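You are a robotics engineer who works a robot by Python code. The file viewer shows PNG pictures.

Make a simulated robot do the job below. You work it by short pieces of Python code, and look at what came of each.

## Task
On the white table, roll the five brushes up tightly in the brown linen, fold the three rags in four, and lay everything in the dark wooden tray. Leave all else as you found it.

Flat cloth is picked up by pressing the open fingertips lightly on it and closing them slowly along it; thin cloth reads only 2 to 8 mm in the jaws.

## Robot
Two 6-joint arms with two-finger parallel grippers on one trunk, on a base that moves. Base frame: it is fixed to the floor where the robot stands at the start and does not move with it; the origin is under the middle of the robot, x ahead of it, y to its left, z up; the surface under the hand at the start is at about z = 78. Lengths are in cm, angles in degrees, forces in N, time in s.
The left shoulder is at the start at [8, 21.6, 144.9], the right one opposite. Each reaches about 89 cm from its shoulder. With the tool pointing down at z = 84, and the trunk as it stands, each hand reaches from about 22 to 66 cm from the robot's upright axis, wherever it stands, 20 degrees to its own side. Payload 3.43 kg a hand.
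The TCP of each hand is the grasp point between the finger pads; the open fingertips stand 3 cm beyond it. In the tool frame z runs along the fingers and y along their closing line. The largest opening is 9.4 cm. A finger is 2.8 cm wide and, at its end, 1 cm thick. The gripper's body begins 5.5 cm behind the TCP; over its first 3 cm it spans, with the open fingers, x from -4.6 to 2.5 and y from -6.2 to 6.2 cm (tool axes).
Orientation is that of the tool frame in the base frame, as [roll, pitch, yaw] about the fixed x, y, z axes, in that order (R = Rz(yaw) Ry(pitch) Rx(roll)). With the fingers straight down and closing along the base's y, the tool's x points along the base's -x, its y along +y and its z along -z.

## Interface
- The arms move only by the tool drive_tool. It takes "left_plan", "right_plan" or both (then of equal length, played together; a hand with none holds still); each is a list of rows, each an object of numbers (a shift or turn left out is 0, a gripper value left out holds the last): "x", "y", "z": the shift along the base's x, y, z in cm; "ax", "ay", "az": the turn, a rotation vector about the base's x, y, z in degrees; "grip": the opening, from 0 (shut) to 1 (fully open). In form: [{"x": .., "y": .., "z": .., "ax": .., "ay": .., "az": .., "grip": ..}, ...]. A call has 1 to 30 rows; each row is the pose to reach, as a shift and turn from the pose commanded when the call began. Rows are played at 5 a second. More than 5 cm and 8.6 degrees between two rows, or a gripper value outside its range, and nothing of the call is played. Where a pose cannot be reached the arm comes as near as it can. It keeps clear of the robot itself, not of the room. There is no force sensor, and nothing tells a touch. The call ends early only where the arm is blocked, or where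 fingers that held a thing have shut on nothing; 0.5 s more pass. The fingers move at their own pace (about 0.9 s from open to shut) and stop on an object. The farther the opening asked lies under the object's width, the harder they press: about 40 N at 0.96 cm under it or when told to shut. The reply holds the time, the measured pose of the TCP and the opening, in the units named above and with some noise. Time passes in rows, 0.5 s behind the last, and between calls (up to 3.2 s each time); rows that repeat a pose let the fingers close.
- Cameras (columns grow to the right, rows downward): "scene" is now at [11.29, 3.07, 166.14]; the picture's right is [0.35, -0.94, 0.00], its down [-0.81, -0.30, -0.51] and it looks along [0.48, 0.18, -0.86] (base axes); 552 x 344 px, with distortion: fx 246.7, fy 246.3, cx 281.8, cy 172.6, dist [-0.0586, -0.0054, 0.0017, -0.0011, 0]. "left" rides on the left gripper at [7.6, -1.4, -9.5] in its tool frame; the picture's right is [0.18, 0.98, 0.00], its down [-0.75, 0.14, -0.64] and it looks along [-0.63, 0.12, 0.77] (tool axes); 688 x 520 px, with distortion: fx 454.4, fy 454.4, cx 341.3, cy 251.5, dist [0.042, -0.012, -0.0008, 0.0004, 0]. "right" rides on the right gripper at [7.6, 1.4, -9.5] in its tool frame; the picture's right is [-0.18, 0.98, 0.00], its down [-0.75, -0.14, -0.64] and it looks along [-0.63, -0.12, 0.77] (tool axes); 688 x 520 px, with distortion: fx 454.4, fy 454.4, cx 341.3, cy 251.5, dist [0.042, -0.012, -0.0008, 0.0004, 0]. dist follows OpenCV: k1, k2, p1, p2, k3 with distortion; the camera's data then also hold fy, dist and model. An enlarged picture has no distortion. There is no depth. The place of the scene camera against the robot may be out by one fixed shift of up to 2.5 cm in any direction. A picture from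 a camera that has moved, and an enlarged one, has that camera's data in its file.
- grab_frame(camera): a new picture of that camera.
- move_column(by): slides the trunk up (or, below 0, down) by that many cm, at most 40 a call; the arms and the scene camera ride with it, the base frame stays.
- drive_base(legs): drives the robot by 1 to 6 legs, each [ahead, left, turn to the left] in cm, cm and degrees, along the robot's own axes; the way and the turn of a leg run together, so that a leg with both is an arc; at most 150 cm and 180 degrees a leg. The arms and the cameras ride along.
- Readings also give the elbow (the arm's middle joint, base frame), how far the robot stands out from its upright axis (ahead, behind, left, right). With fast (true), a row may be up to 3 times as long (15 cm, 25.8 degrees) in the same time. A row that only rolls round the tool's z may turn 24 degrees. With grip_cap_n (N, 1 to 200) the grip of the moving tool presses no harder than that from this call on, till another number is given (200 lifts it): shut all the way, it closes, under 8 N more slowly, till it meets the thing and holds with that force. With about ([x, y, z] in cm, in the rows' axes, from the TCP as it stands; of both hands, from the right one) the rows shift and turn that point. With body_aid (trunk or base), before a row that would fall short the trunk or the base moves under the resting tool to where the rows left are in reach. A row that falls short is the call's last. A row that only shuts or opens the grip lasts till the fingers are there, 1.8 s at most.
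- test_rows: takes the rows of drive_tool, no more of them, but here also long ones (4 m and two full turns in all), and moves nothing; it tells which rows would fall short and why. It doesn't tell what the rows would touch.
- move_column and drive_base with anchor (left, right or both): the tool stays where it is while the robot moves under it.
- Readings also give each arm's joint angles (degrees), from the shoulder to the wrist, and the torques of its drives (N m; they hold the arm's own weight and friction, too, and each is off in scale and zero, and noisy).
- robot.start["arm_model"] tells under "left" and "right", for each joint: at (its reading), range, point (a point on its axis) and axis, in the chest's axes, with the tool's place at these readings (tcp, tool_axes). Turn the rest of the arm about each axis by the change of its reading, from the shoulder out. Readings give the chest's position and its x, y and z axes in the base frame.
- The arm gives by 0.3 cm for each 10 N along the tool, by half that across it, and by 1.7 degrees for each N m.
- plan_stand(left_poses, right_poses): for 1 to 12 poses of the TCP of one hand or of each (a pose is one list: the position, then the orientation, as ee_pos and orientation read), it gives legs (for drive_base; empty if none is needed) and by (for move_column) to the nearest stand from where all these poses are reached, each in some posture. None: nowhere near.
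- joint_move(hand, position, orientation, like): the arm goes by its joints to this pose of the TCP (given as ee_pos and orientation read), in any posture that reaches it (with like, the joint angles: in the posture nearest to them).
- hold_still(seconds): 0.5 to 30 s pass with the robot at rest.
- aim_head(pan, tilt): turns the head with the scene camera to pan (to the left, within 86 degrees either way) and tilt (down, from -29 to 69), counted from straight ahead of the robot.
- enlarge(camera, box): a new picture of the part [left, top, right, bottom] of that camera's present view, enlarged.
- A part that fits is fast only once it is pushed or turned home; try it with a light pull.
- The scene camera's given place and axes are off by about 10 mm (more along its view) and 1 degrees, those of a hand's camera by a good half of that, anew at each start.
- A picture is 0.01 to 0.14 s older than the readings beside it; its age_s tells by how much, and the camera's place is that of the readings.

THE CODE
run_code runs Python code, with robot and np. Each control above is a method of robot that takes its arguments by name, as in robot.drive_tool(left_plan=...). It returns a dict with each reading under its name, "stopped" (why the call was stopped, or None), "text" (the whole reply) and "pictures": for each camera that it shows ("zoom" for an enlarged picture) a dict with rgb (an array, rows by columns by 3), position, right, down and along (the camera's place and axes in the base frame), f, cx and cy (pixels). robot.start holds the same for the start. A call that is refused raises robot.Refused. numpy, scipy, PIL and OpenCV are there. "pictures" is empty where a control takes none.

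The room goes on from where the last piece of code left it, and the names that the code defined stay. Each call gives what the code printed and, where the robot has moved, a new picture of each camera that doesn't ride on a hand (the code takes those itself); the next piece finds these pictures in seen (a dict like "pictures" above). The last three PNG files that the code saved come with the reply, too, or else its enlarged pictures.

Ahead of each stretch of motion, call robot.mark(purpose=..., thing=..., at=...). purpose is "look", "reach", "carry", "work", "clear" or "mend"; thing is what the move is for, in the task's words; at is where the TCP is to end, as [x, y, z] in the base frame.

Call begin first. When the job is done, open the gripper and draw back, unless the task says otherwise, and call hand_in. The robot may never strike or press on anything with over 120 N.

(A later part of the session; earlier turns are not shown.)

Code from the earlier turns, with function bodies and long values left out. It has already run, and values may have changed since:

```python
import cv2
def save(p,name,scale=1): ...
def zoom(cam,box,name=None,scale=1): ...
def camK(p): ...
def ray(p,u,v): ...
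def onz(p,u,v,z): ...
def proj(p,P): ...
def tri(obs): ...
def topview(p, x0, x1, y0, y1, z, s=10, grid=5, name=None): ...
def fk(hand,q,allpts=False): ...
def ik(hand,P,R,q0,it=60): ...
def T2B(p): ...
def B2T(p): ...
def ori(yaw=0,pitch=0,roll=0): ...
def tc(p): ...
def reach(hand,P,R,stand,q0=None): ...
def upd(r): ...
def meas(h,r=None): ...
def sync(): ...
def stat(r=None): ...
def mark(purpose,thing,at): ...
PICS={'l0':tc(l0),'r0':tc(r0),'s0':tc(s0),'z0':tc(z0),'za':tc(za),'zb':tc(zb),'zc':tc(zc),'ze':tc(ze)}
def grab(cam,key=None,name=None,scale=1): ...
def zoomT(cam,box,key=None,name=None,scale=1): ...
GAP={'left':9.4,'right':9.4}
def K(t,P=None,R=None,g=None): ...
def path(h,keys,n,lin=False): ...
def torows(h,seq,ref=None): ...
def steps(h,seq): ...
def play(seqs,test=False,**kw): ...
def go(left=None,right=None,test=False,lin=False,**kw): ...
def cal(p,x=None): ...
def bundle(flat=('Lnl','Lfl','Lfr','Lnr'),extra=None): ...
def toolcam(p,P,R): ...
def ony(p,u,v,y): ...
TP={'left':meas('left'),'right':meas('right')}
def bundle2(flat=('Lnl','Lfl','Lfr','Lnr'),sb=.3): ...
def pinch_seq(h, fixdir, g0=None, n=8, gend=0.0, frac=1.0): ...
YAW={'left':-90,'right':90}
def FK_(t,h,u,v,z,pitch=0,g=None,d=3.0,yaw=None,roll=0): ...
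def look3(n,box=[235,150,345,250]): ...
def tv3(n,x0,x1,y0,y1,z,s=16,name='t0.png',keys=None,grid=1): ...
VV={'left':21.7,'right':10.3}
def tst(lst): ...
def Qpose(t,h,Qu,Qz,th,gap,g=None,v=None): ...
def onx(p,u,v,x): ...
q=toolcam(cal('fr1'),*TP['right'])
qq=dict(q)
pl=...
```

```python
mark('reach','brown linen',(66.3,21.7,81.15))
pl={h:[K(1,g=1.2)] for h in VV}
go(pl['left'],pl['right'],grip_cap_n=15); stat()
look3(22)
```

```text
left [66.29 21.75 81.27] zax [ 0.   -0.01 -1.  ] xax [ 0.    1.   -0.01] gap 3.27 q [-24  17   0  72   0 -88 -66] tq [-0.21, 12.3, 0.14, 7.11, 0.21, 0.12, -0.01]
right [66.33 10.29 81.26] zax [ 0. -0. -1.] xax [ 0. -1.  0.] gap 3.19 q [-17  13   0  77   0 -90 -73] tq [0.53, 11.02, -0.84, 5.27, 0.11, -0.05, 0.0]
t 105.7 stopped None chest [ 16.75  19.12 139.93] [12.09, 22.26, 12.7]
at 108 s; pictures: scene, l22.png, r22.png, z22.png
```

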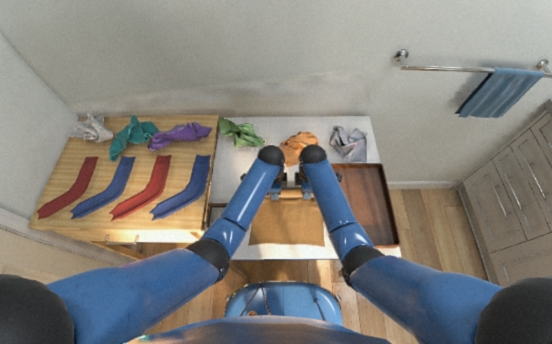

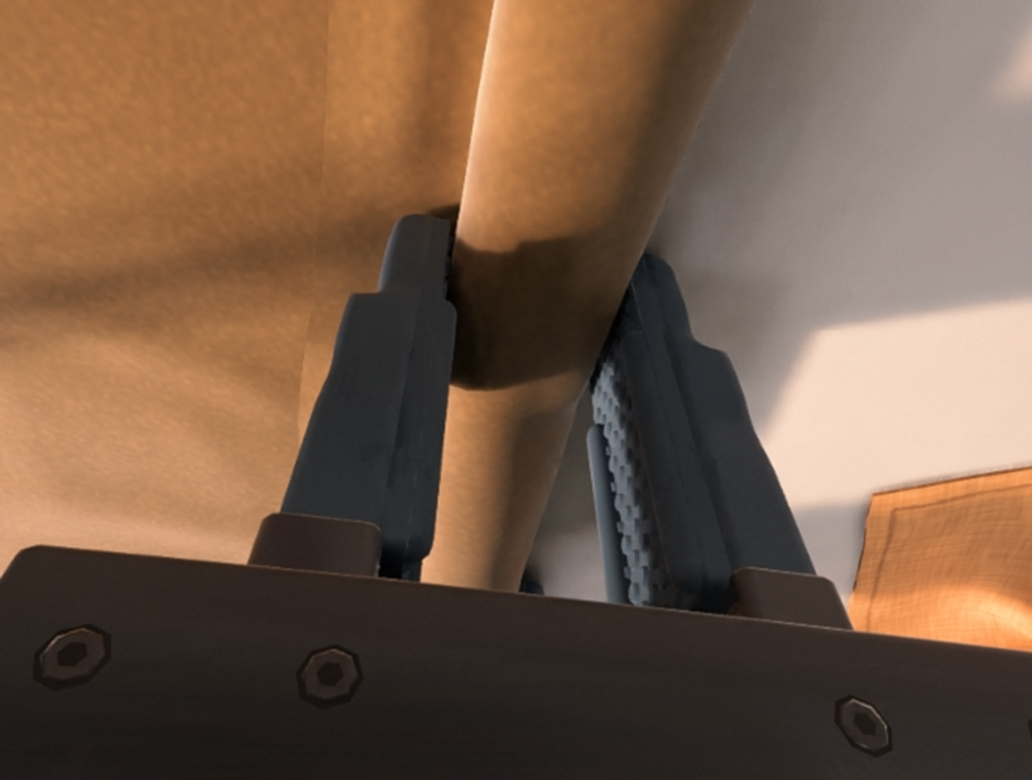

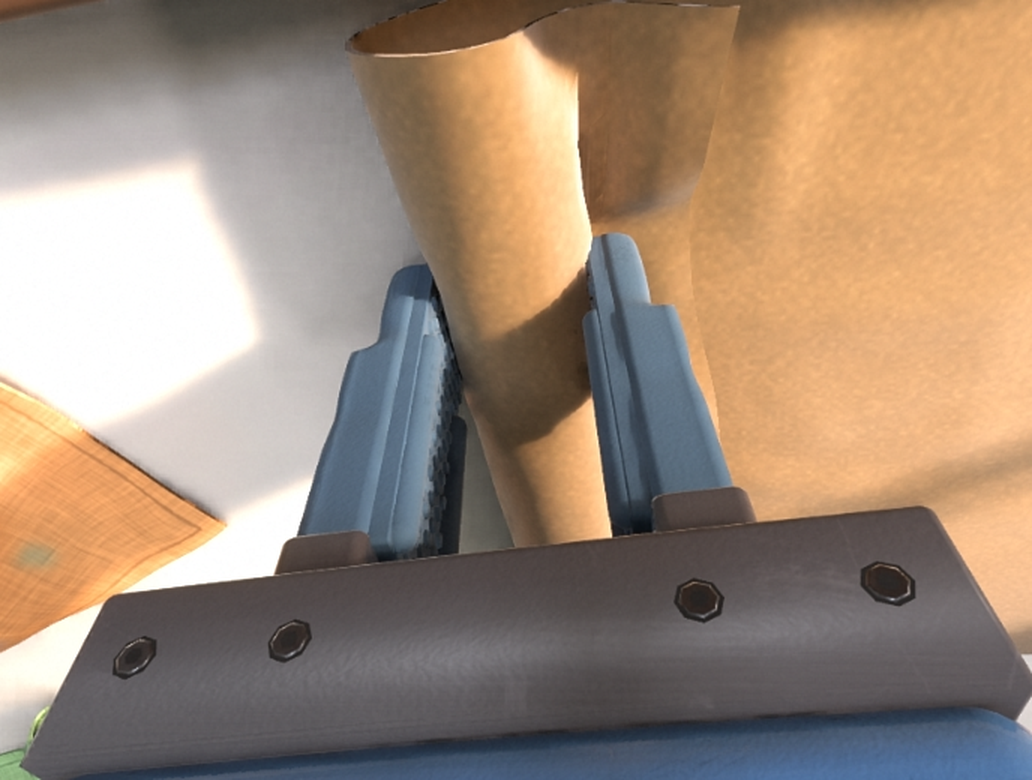

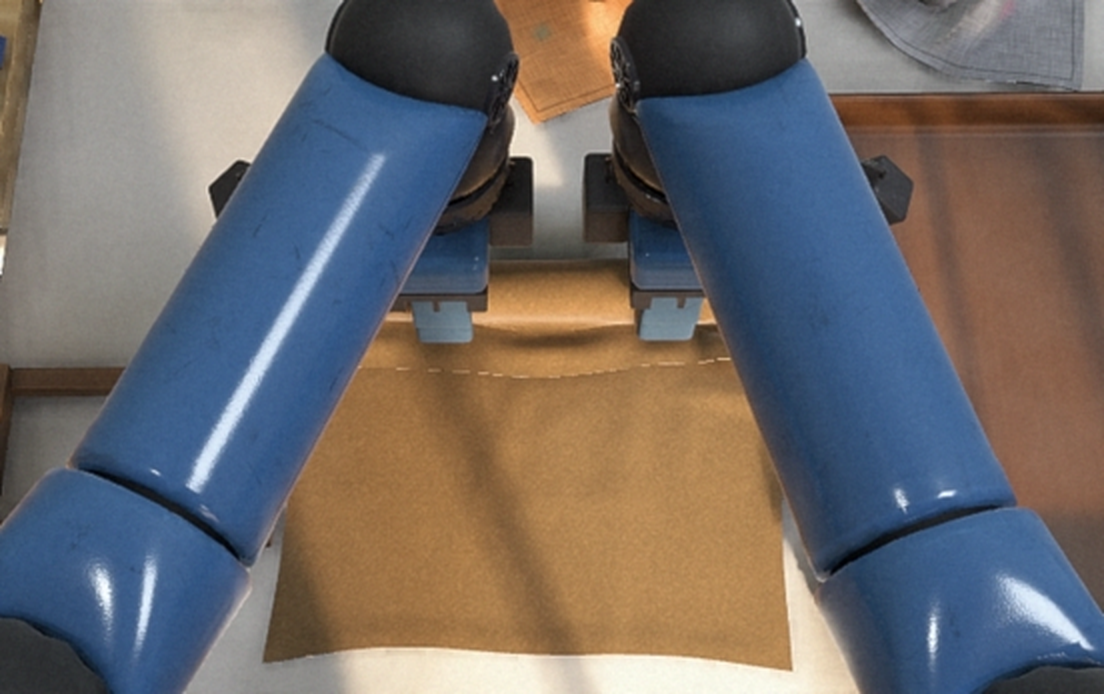

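```python
def Qpose(t,h,Qu,Qz,th,gap,g=None,v=None):
    a=np.radians(th); r=1.05+gap/2
    return FK_(t,h,Qu+r*np.cos(a),VV[h] if v is None else v,Qz+r*np.sin(a),th,g=g)
ths=[3,8,14,21,28,35,42,49,56,62,67,70]
pl={h:[Qpose(i+1,h,63.66,78.2,th,3.23) for i,th in enumerate(ths)] for h in VV}
mark('work','brown linen',pl['left'][-1]['P'])
try: go(pl['left'],pl['right'])
except Exception as e: print(e)
stat(); look3(23)
```

```text
left [61.65 21.71 81.78] zax [ 0.94  0.   -0.34] xax [-0.  1.  0.] gap 3.24 q [-47 -10   0  79 -83 -44  10] tq [-0.42, 5.42, 0.52, 7.82, -0.45, 0.18, -0.12]
right [61.71 10.29 81.75] zax [ 0.94 -0.   -0.34] xax [-0. -1. -0.] gap 3.16 q [-36 -16   0  84 -86 -34  10] tq [0.28, 3.3, -0.97, 6.53, -0.66, 0.05, -0.06]
t 111.7 stopped None chest [ 16.75  19.11 139.93] [12.09, 22.26, 12.7]
at 112 s; pictures: scene, l23.png, r23.png, z23.png
```

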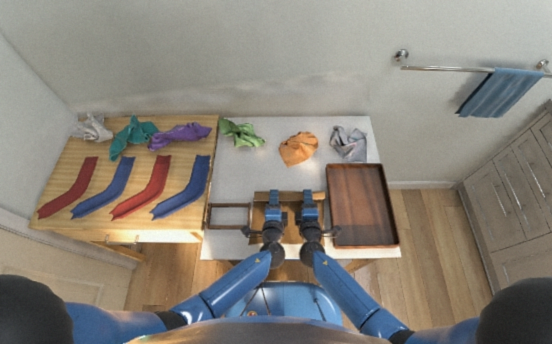

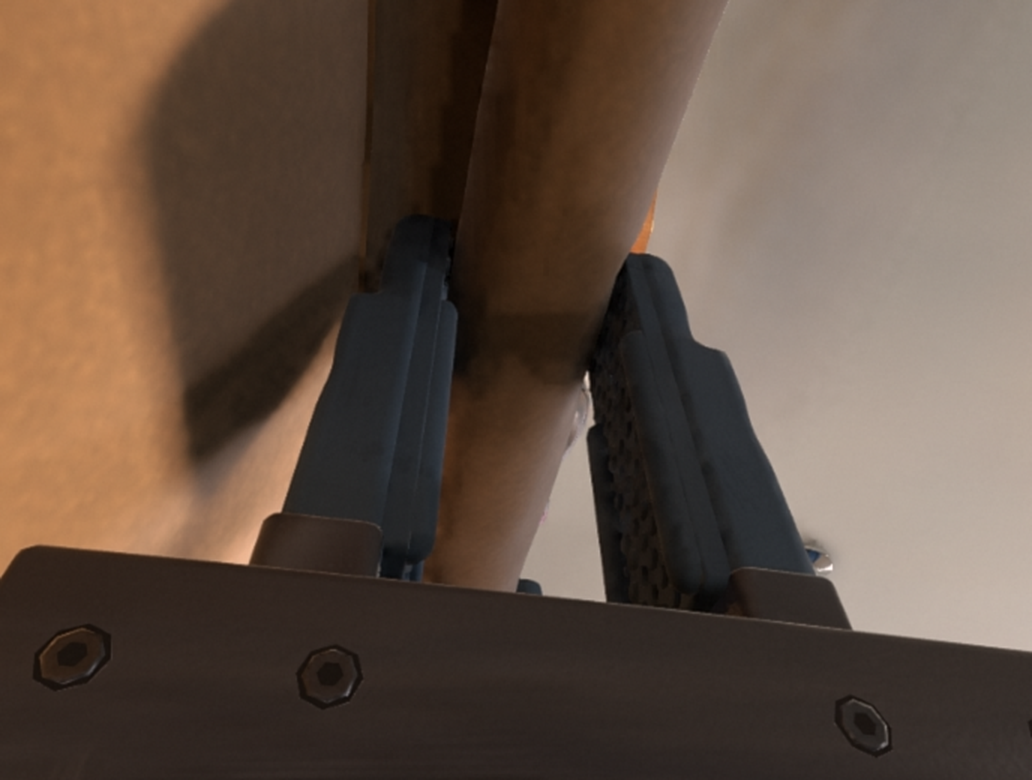

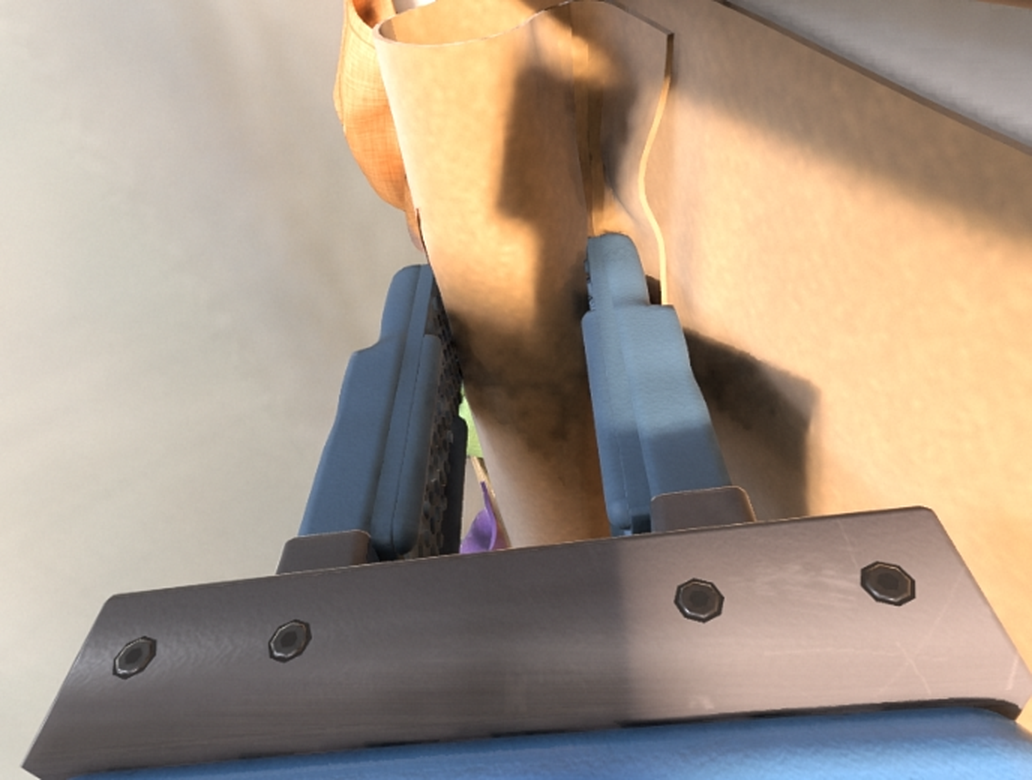

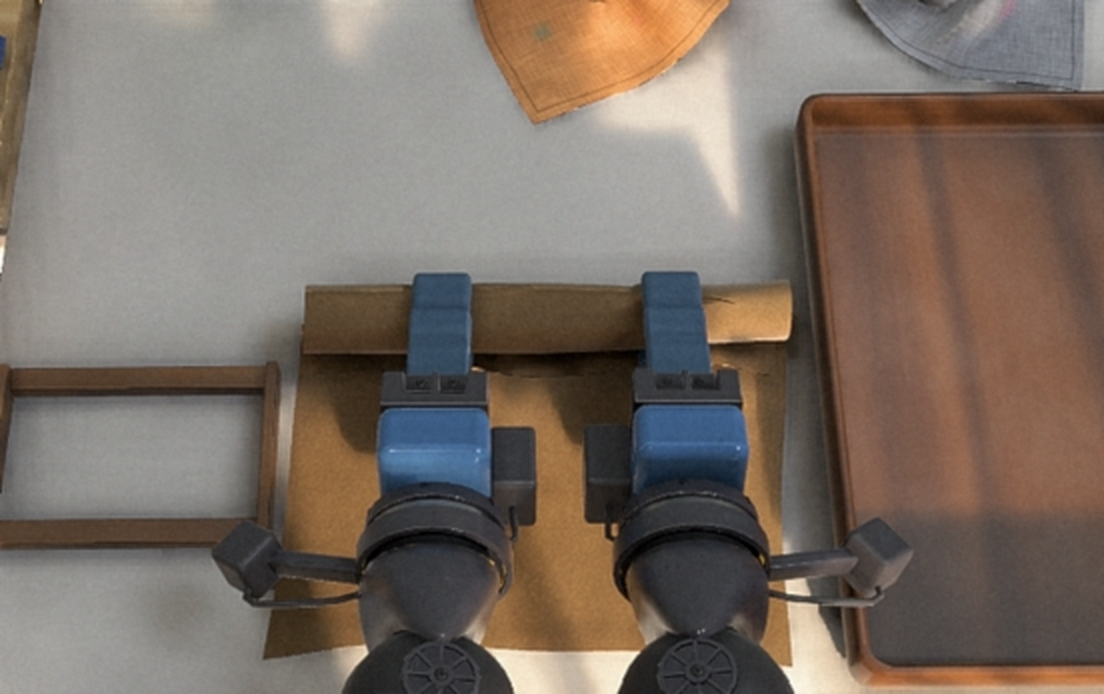

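```python
def regrip_path(h,Qu,g0,th0,Qend,gend,thend=0,zend=78.55):
    a=[(0,78.25,0,0,.4),(.1,78.3,0,.4,.8),(.6,78.35,1,.8,1.2),(1.4,78.45,4,1.2,1.7),(2.2,78.6,9,1.7,None),(2.8,78.7,16,None,None)]
    ks=[]; D=Qu-Qend
    for i,(d,z,dt,pg,gc) in enumerate(a):
        pg=gend-.3 if pg is None else min(g0+pg,gend); gc=gend if gc is None else min(g0+gc,gend)
        ks.append(Qpose(i+1,h,Qu-d*D/3.3,z,th0-dt,pg,g=gc))
    th=th0-16; n=int(np.ceil((th-thend)/8.2))
    for j in range(1,n+1):
        f=j/n; t=th+(thend-th)*f
        z=78.7+(zend-78.7)*f+max(0,-np.sin(np.radians(t)))*(gend+2.1)
        ks.append(Qpose(6+j,h,Qu-D*(2.8+.5*min(1,2*f))/3.3,z,t,gend,g=gend))
    return ks
R_=regrip_path('right',63.66,3.2,70,60.3,5.7)
go(None,R_,test=True)
mark('reach','brown linen',R_[-1]['P'])
go(None,R_); stat(); look3(24)
```

```text
{'right': (np.float64(0.68), np.float64(7.71))}
every row is in reach
!! clock: 114.4
left_ee_pos: [55.44, 34.51, 81.72]
left_orientation: [109.8, -0.2, 102.7]
left_finger_gap: 1.49
left_joint angles: [-47.3, -9.5, 0.0, 78.2, -83.0, -44.4, 10.3]
left_joint torques: [-0.05, 5.94, 0.29, 8.05, -0.81, -0.15, 0.04]
left_elbow: [13.5, 46.4, 103.6]
right_ee_pos: [57.33, 23.29, 82.85]
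right_orientation: [-112.1, -0.1, -77.4]
right_finger_gap: 5.64
right_joint angles: [-36.4, -17.5, 0.0, 88.8, -77.9, -34.2, 0.9]
right_joint torques: [-0.14, 0.57, -0.82, 3.22, 0.15, 0.22, 0.11]
right_elbow: [19.9, -2.6, 104.3]
right joints allow a turn about the tool's z of: [140.0, -170.0]
trunk travel left (down, up): [-73.1, 10.9]
robot x, y, heading: [12.08, 22.26, 12.7]
stands out: [48.0, 41.0, 38.0, 34.0]
chest position: [12.15, 22.26, 139.94]
chest axes: [[0.9761, 0.2174, 0.0007], [-0.2174, 0.9761, 0.0], [-0.0007, -0.0002, 1.0]]
head pan, tilt: [-0.1, 60.0]
stopped in row 5 (left hand): the held thing left the tool; the commanded pose is now the measured one
Traceback (most recent call last):
  File "code43", line 17, in <module>
    go(None,R_); stat(); look3(24)
    ~~^^^^^^^^^
  File "code9", line 51, in go
    return play({h:path(h,k,n,lin) for h,k in d.items()},test,**kw)
  File "code9", line 46, in play
    raise Exception('stopped')
Exception: stopped
at 114 s; pictures: scene
```

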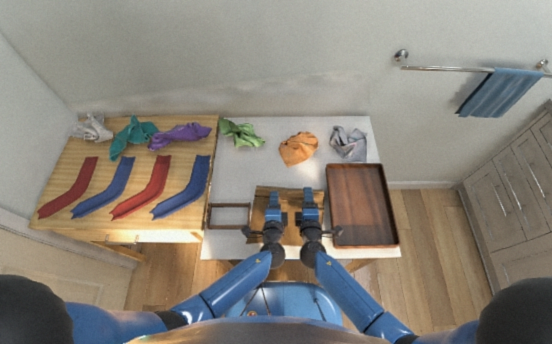

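```python
stat(); look3(24)
```

```text
left [61.6  21.69 81.72] zax [ 0.94  0.   -0.34] xax [-0.  1.  0.] gap 1.49 q [-47 -10   0  78 -83 -44  10] tq [-0.05, 5.94, 0.29, 8.05, -0.81, -0.15, 0.04]
right [61.01 10.33 82.85] zax [ 0.93  0.   -0.38] xax [ 0. -1.  0.] gap 5.64 q [-36 -18   0  89 -78 -34   1] tq [-0.14, 0.57, -0.82, 3.22, 0.15, 0.22, 0.11]
t 114.4 stopped stopped in row 5 (left hand): the held thing left the tool; the commanded pose is now the measured one chest [ 16.68  19.1  139.94] [12.08, 22.26, 12.7]
at 114 s; pictures: l24.png, r24.png, z24.png
```

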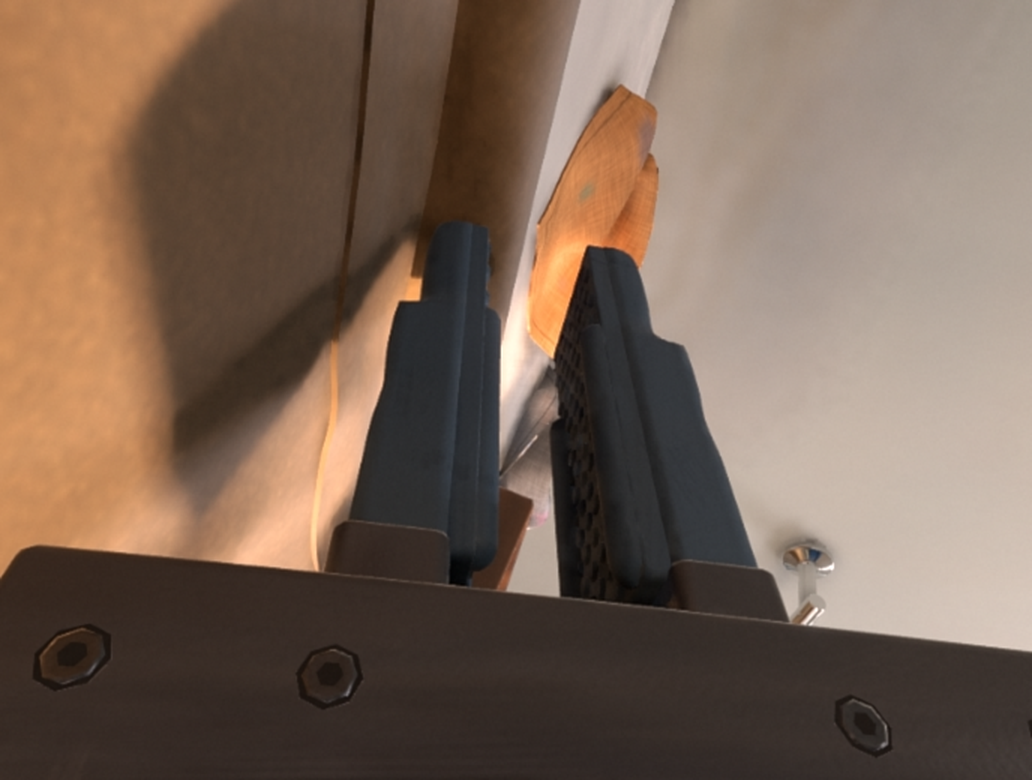

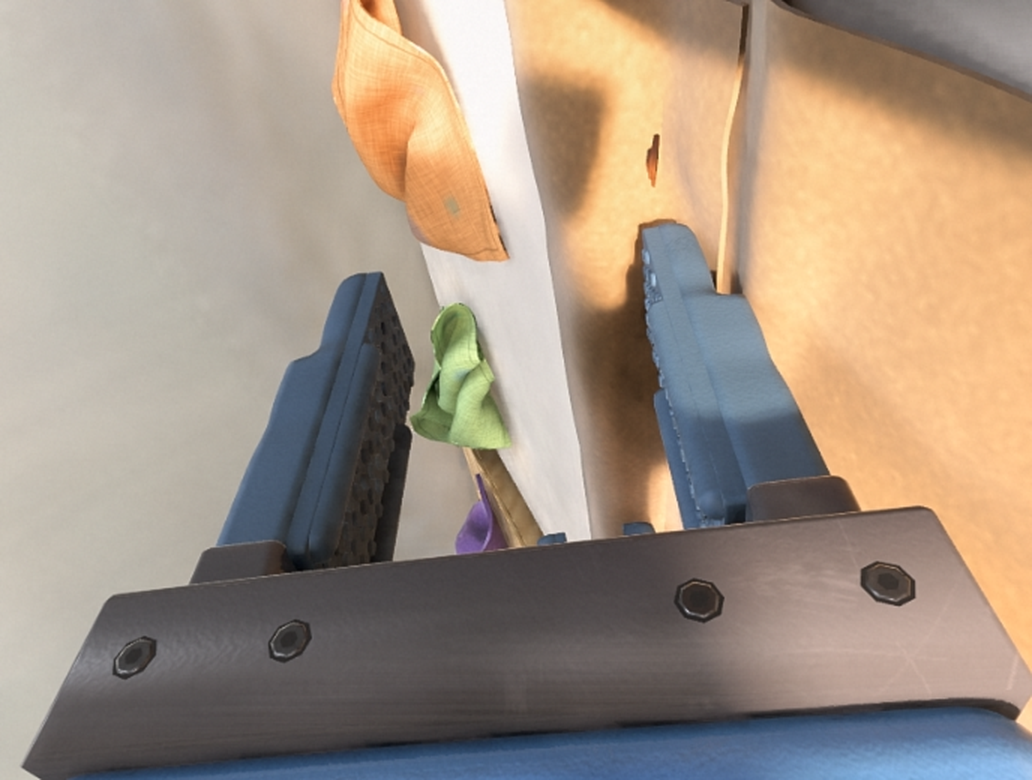

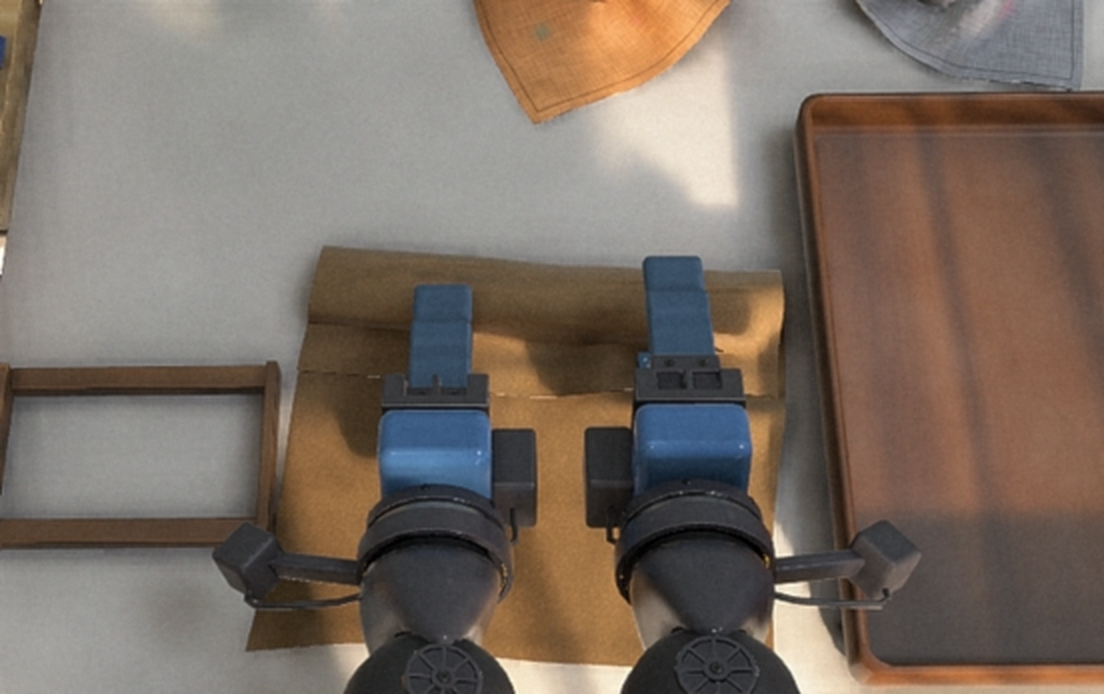

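```python
sync(); GAP['left']=1.2; GAP['right']=5.6
mark('mend','brown linen',(60,24.5,87))
L=[FK_(2,'left',63.6,21.7,82.0,64,g=2.0),FK_(10,'left',61,24.5,84,0,g=3.4)]
R_=[FK_(2,'right',63.2,10.3,83.0,62),FK_(10,'right',61,8.5,84,0,g=3.4)]
go(L,R_); stat(); look3(25,[235,160,345,260])
```

```text
left [61.12 24.54 86.98] zax [-0.  0. -1.] xax [ 0.  1. -0.] gap 3.48 q [ -24    7    0   96    0 -102  -66] tq [-0.61, 9.67, 0.35, 8.29, -0.01, 0.06, 0.06]
right [61.12  8.48 86.73] zax [-0.  0. -1.] xax [ 0. -1. -0.] gap 3.4 q [ -17    4    0   99    0 -102  -73] tq [0.38, 8.4, -0.85, 6.23, -0.01, -0.02, 0.02]
t 117.5 stopped None chest [ 16.86  19.1  139.93] [12.09, 22.26, 12.7]
at 117 s; pictures: scene, l25.png, r25.png, z25.png
```

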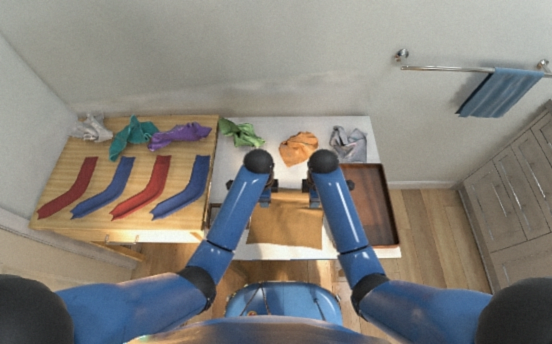

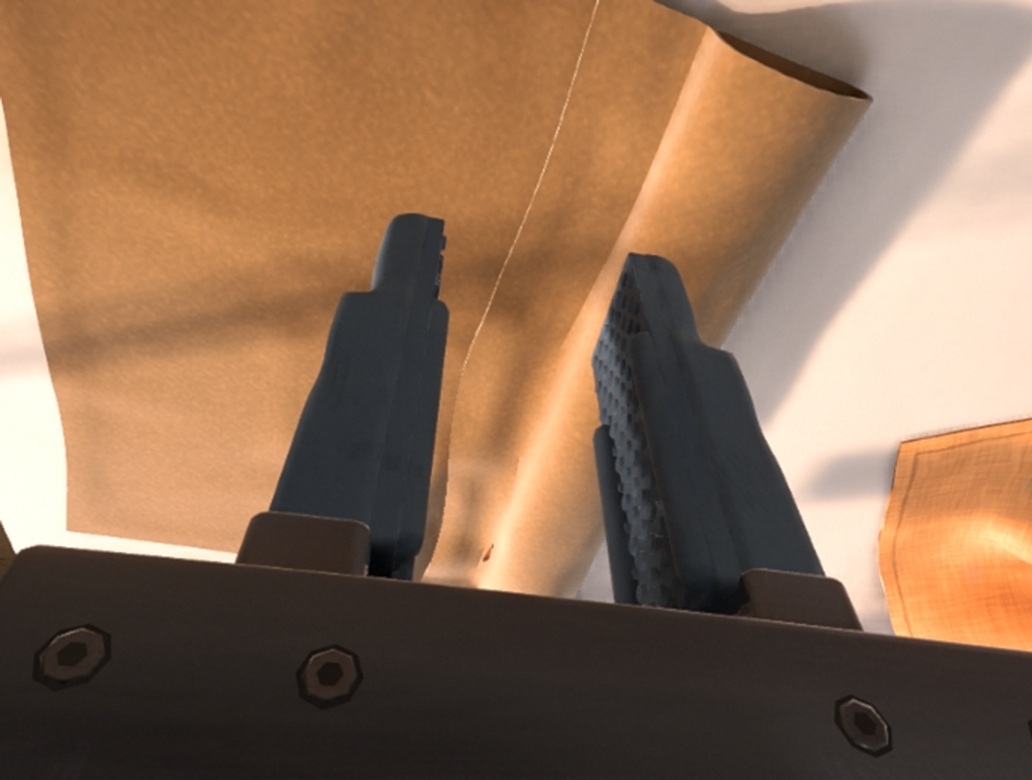

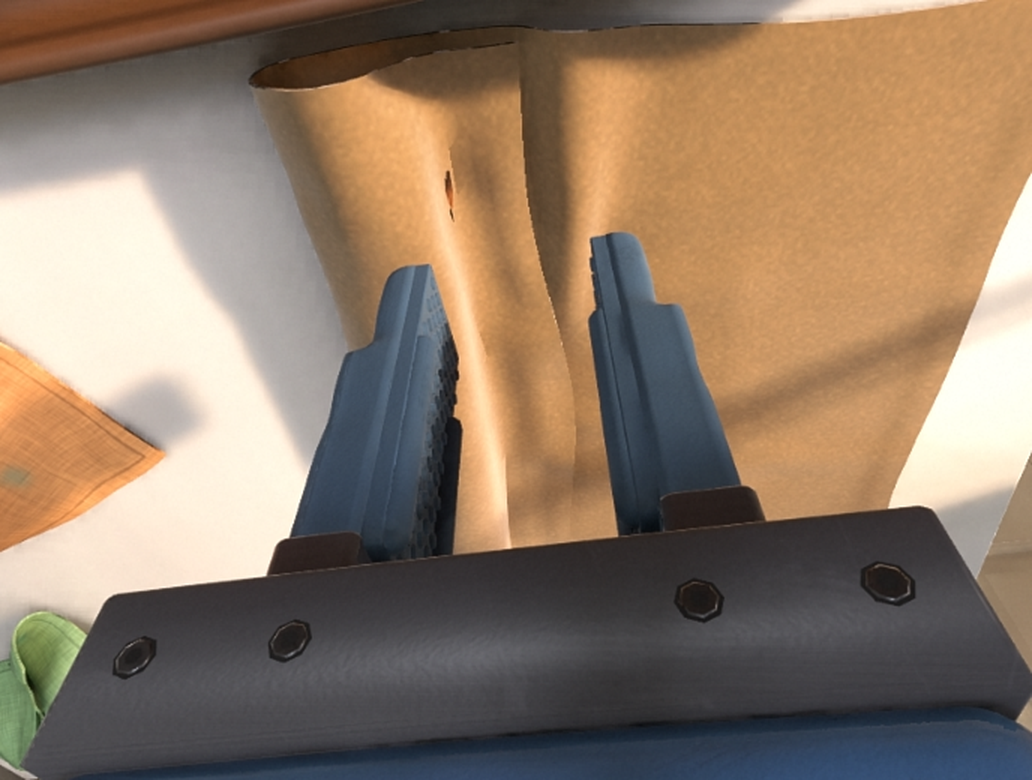

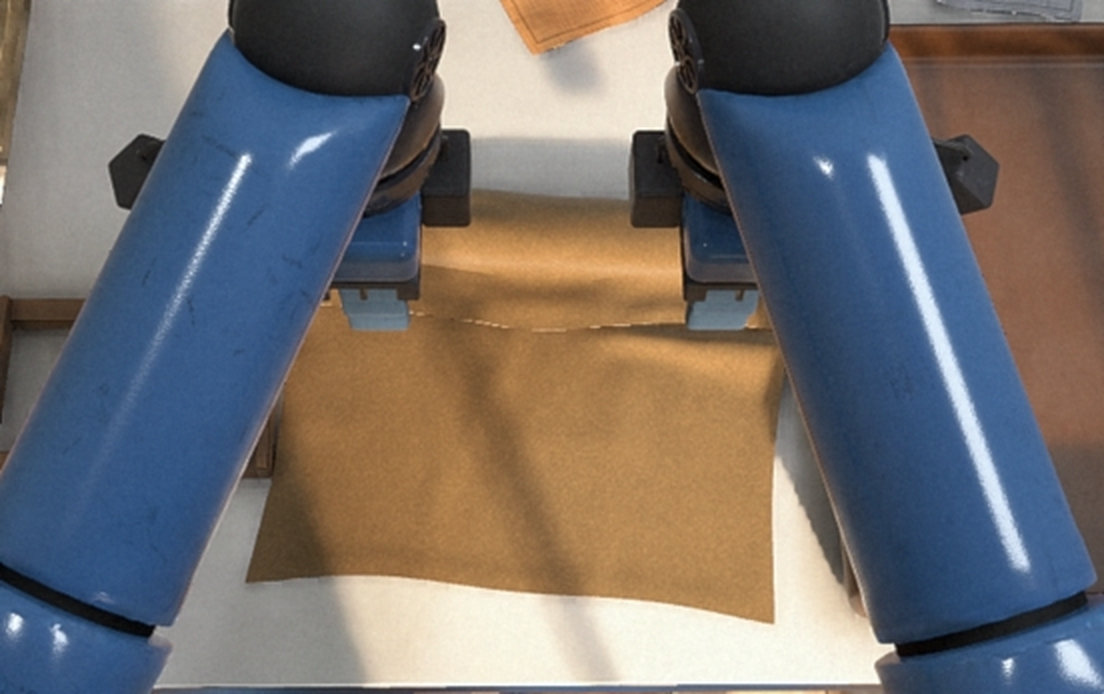

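```python
sync()
tv3(25,44,72,1,33,78.4,s=14)
def sweep(keys,x0,x1,y0,y1,zs,s=8,win=9):
    # plane sweep; returns height map and score
    from scipy.ndimage import gaussian_filter as gf
    sc=[]
    for z in zs:
        ims=[cv2.cvtColor(topview(cal(k),x0,x1,y0,y1,z,s=s,grid=0),cv2.COLOR_RGB2GRAY).astype(np.float32) for k in keys]
        hp=[gf(i,.7)-gf(i,3) for i in ims]; t=0;n=0
        for i in range(len(hp)):
            for j in range(i):
                a,b=hp[i],hp[j]; t=t+gf(a*b,win)/np.sqrt(gf(a*a,win)*gf(b*b,win)+1e-3); n+=1
        sc.append(t/n)
    sc=np.array(sc); return np.array(zs)[sc.argmax(0)],sc.max(0)
H,Cf=sweep(['l25','r25'],56,72,8,26,np.arange(77.8,82,.1),s=16,win=(3,14))
import matplotlib; matplotlib.use('Agg'); import matplotlib.pyplot as plt
fig,ax=plt.subplots(1,2,figsize=(12,5)); m=ax[0].imshow(H,extent=[26,8,56,72],cmap='turbo'); plt.colorbar(m); ax[1].imshow(Cf,extent=[26,8,56,72],vmin=0,vmax=1); plt.savefig('h.png')
```

```text
Traceback (most recent call last):
  File "code46", line 17, in <module>
    import matplotlib; matplotlib.use('Agg'); import matplotlib.pyplot as plt
    ^^^^^^^^^^^^^^^^^
ModuleNotFoundError: No module named 'matplotlib'
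at 117 s; pictures: t0.png
```

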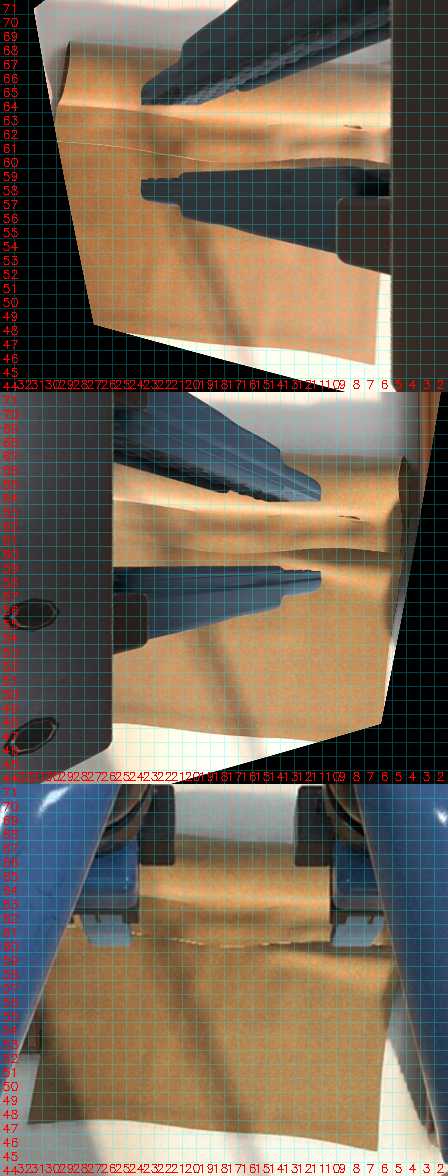

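```python
VV={'left':21.7,'right':10.4}; UC={'left':66.0,'right':65.15}
mark('mend','brushes',(66,21.7,81.4))
pl={h:[FK_(4,h,UC[h],VV[h],81.6,0,g=6.2,yaw=YAW[h]-4),FK_(7,h,UC[h],VV[h],78.4,0,yaw=YAW[h]-4),K(8,g=2.0)] for h in VV}
go(pl['left'],pl['right'],grip_cap_n=25); stat(); look3(26)
```

```text
!! clock: 121.4
left_ee_pos: [59.69, 35.39, 81.49]
left_orientation: [-180.0, 0.0, 98.6]
left_finger_gap: 2.0
left_joint angles: [-24.9, 16.2, 0.0, 72.9, 0.0, -89.1, -69.1]
left_joint torques: [-0.11, 12.27, 0.59, 6.97, 0.04, 0.09, 0.0]
left_elbow: [28.7, 42.1, 106.2]
right_ee_pos: [61.31, 24.24, 81.51]
right_orientation: [179.6, 0.0, -81.4]
right_finger_gap: 2.21
right_joint angles: [-17.5, 11.1, 0.0, 80.0, 0.1, -91.5, -68.5]
right_joint torques: [0.22, 9.95, -0.85, 5.59, -0.01, -0.08, 0.07]
right_elbow: [33.9, 8.3, 105.1]
left joints allow a turn about the tool's z of: [100.0, -170.0]
right joints allow a turn about the tool's z of: [150.0, -100.0]
trunk travel left (down, up): [-73.1, 10.9]
robot x, y, heading: [12.09, 22.26, 12.7]
stands out: [54.0, 41.0, 38.0, 34.0]
chest position: [12.2, 22.28, 139.93]
chest axes: [[0.976, 0.2176, 0.0003], [-0.2176, 0.976, -0.0001], [-0.0003, 0.0, 1.0]]
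head pan, tilt: [-0.1, 60.0]
stopped in row 8 (left hand): the held thing left the tool; the commanded pose is now the measured one
Traceback (most recent call last):
  File "code47", line 5, in <module>
    go(pl['left'],pl['right'],grip_cap_n=25); stat(); look3(26)
    ~~^^^^^^^^^^^^^^^^^^^^^^^^^^^^^^^^^^^^^^
  File "code9", line 51, in go
    return play({h:path(h,k,n,lin) for h,k in d.items()},test,**kw)
  File "code9", line 46, in play
    raise Exception('stopped')
Exception: stopped
at 121 s; pictures: scene
```

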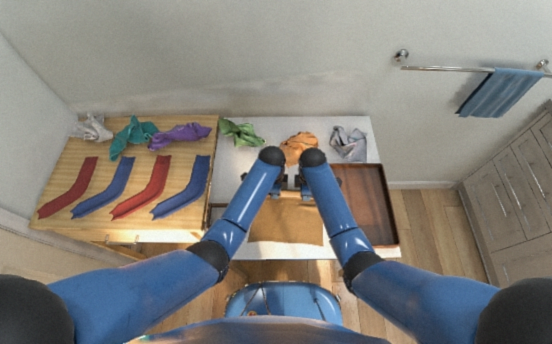

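```python
stat(); look3(26)
```

```text
left [65.93 21.63 81.49] zax [-0.  0. -1.] xax [ 0.07  1.   -0.  ] gap 2.0 q [-25  16   0  73   0 -89 -69] tq [-0.11, 12.27, 0.59, 6.97, 0.04, 0.09, 0.0]
right [65.1  10.4  81.51] zax [-0.01  0.   -1.  ] xax [-0.07 -1.    0.  ] gap 2.21 q [-18  11   0  80   0 -92 -68] tq [0.22, 9.95, -0.85, 5.59, -0.01, -0.08, 0.07]
t 121.4 stopped stopped in row 8 (left hand): the held thing left the tool; the commanded pose is now the measured one chest [ 16.73  19.11 139.93] [12.09, 22.26, 12.7]
at 121 s; pictures: l26.png, r26.png, z26.png
```

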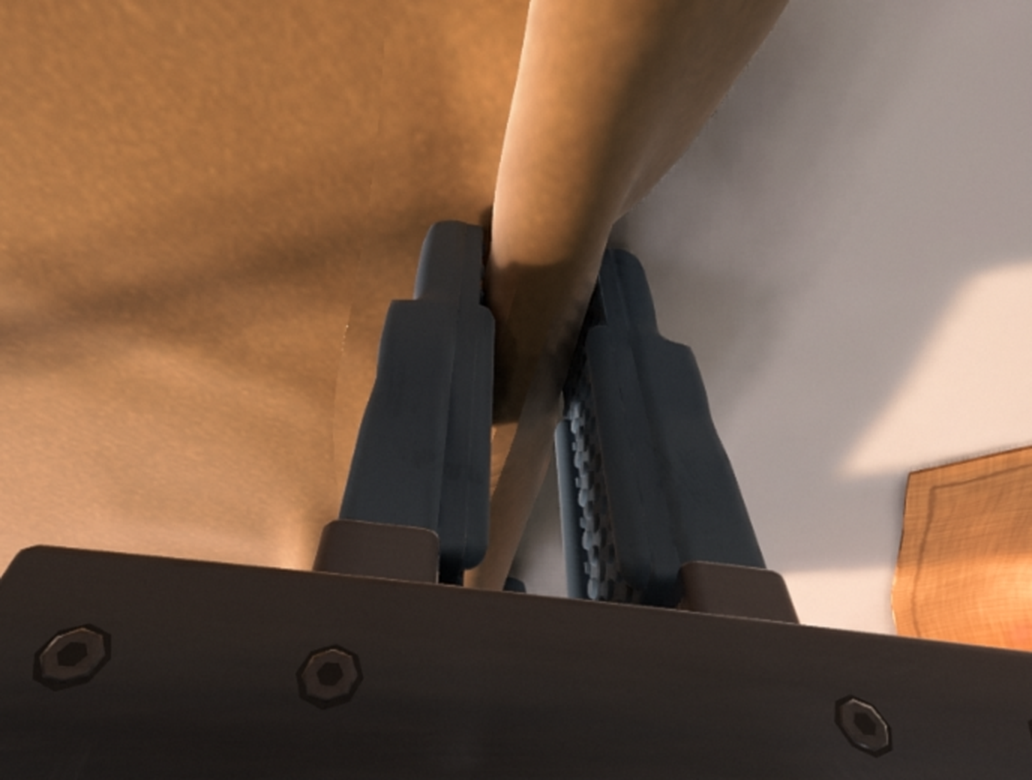

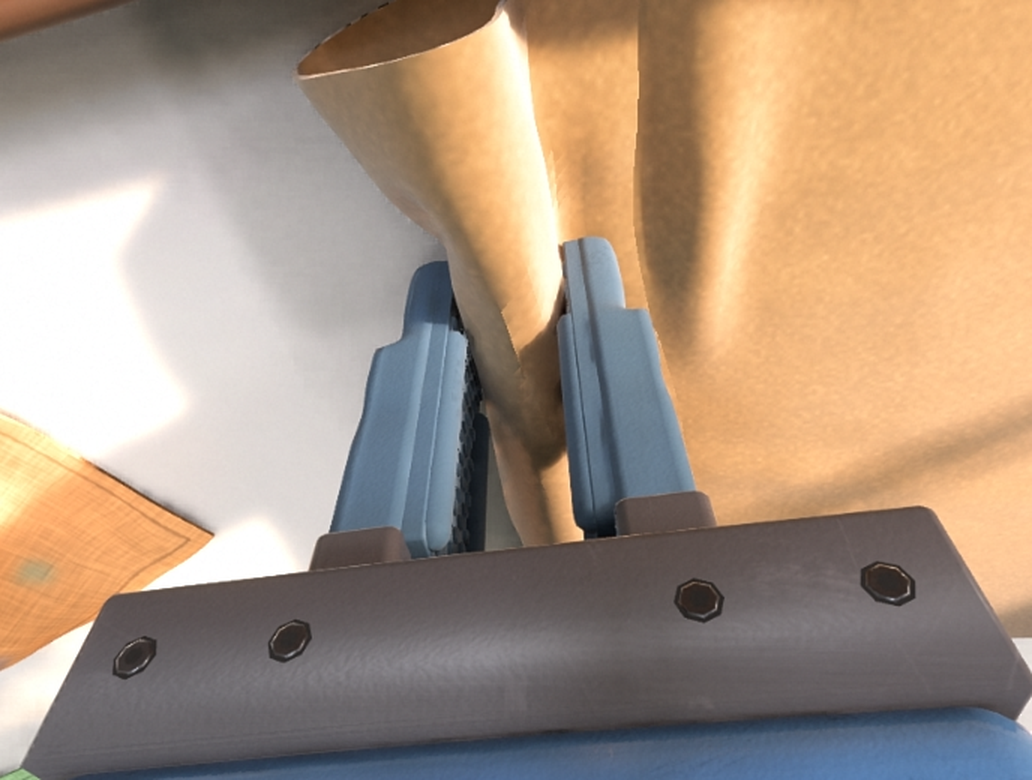

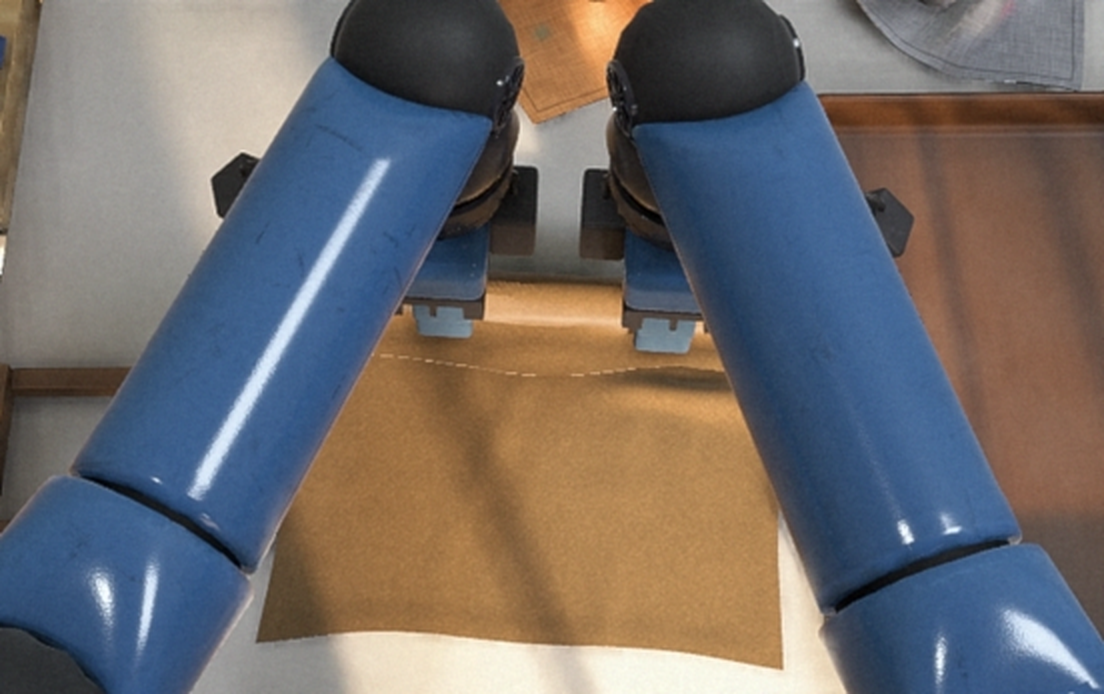

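```python
sync(); GAP['left']=GAP['right']=2.0
print([onz(cal('z26'),u/2,v/2,78.15) for u,v in [(257,642),(400,632),(520,640),(660,646),(783,667)]])
mark('reach','brown linen',(50.5,25.5,83.5))
L=[K(1,g=3.4),FK_(4,'left',65.8,21.8,82.8,0,yaw=-94),FK_(7,'left',58,24.0,83,0,yaw=-94),FK_(10,'left',50.8,25.4,80.3,0,yaw=-94)]
R_=[K(1,g=3.4),FK_(4,'right',65.0,10.4,82.8,0,yaw=86),FK_(7,'right',57,10.7,83,0,yaw=86),FK_(10,'right',49.8,11.0,80.3,0,yaw=86)]
go(L,R_); stat(); look3(27,[235,160,345,260]); tv3(27,44,72,1,33,78.15,s=14)
```

```text
[array([48.14, 30.54, 78.15]), array([48.61, 23.71, 78.15]), array([48.22, 17.95, 78.15]), array([47.94, 11.27, 78.15]), array([46.95,  5.49, 78.15])]
left [50.85 25.43 83.32] zax [ 0. -0. -1.] xax [ 0.07  1.   -0.  ] gap 3.4 q [-30  -9   0 106   0 -97 -64] tq [0.09, 6.09, 0.08, 8.07, 0.09, -0.1, -0.02]
right [49.86 11.   83.27] zax [ 0. -0. -1.] xax [-0.07 -1.   -0.  ] gap 3.4 q [-28 -12   0 108   0 -97 -58] tq [0.82, 4.31, -0.82, 5.84, 0.09, -0.13, 0.0]
t 124.2 stopped None chest [ 16.84  19.1  139.94] [12.09, 22.26, 12.7]
at 124 s; pictures: scene, r27.png, z27.png, t0.png
```

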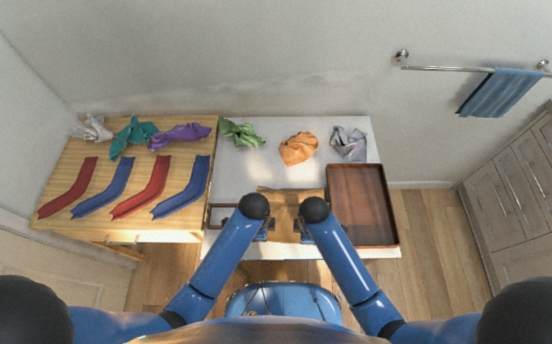

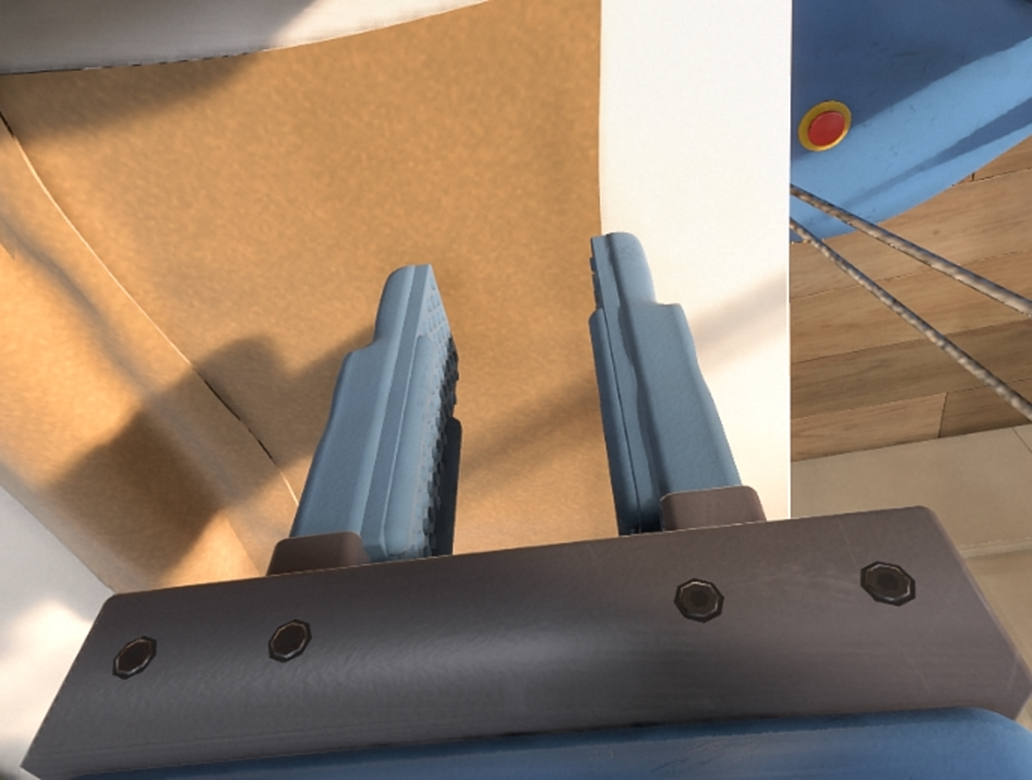

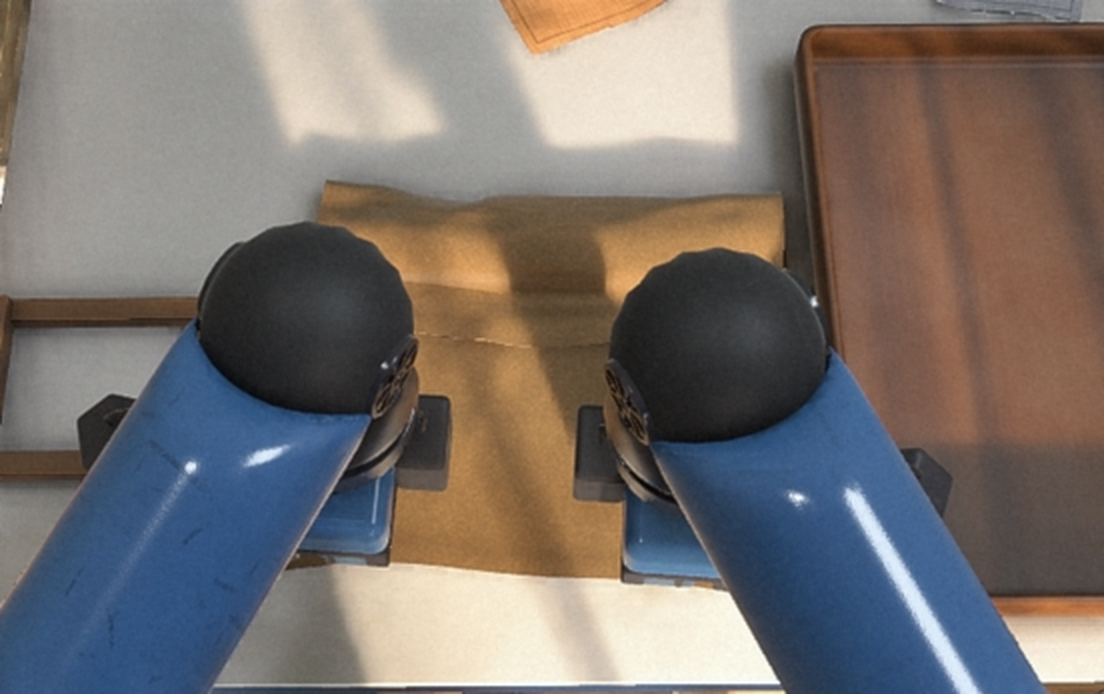

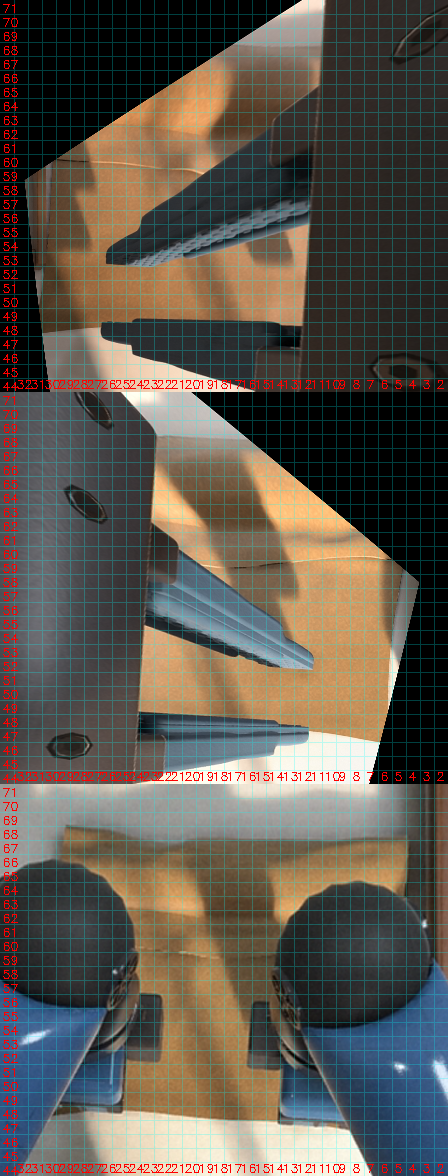

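```python
sync()
YAW={'left':-92,'right':88}
VV={'left':20.5,'right':15.5}
L=[FK_(3,'left',52,24,81,20,g=1.5),FK_(7,'left',53.5,18.2,79.8,42,g=0),FK_(10,'left',53.5,17.8,78.72,42)]
R_=[FK_(4,'right',58,11,83,0,g=5),FK_(8,'right',64.3,14.5,82.3,0,g=7.0),FK_(10,'right',64.5,15.5,81.3,0)]
go(L,R_,test=True)
tst({'left':[FK_(0,'left',*a) for a in [(53.5,17.8,78.7,42),(53.5,17.8,78.7,42),(55,27,84,30),(63,28,85,0),(64,27,85,-10),(64,21,84,-10),(64,20.5,79,-10)]],
     'right':[FK_(0,'right',*a) for a in [(64.5,15.5,81.3,0),(66.5,15.5,78.3,0),(66.5,15.5,78.3,0),(66,15.5,79.6,40),(65,15.5,80.4,75),(65,15.5,80.4,75),(65,15.5,80.4,75)]]})
```

```text
{'left': (np.float64(1.95), np.float64(6.66)), 'right': (np.float64(2.85), np.float64(0.48))}
every row is in reach
every row is in reach
at 124 s; pictures: scene
```

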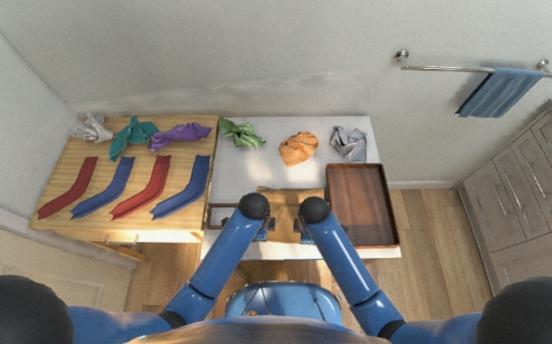

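```python
mark('mend','brushes',(64.5,15.5,84.3))
go(L,R_); stat(); look3(28,[235,160,345,260])
```

```text
left [51.45 17.79 81.01] zax [ 0.67 -0.   -0.74] xax [0.03 1.   0.02] gap 0.0 q [-60 -13   0  96 -40 -65 -20] tq [-0.57, 4.16, 0.12, 6.87, -0.23, 0.3, 0.01]
right [64.42 15.52 84.32] zax [-0.01  0.   -1.  ] xax [-0.04 -1.   -0.  ] gap 7.02 q [-24  13   0  83   0 -96 -63] tq [0.56, 11.22, -0.87, 6.48, 0.06, 0.03, 0.04]
t 126.5 stopped None chest [ 16.77  19.13 139.94] [12.09, 22.26, 12.7]
at 127 s; pictures: scene, l28.png, r28.png, z28.png
```

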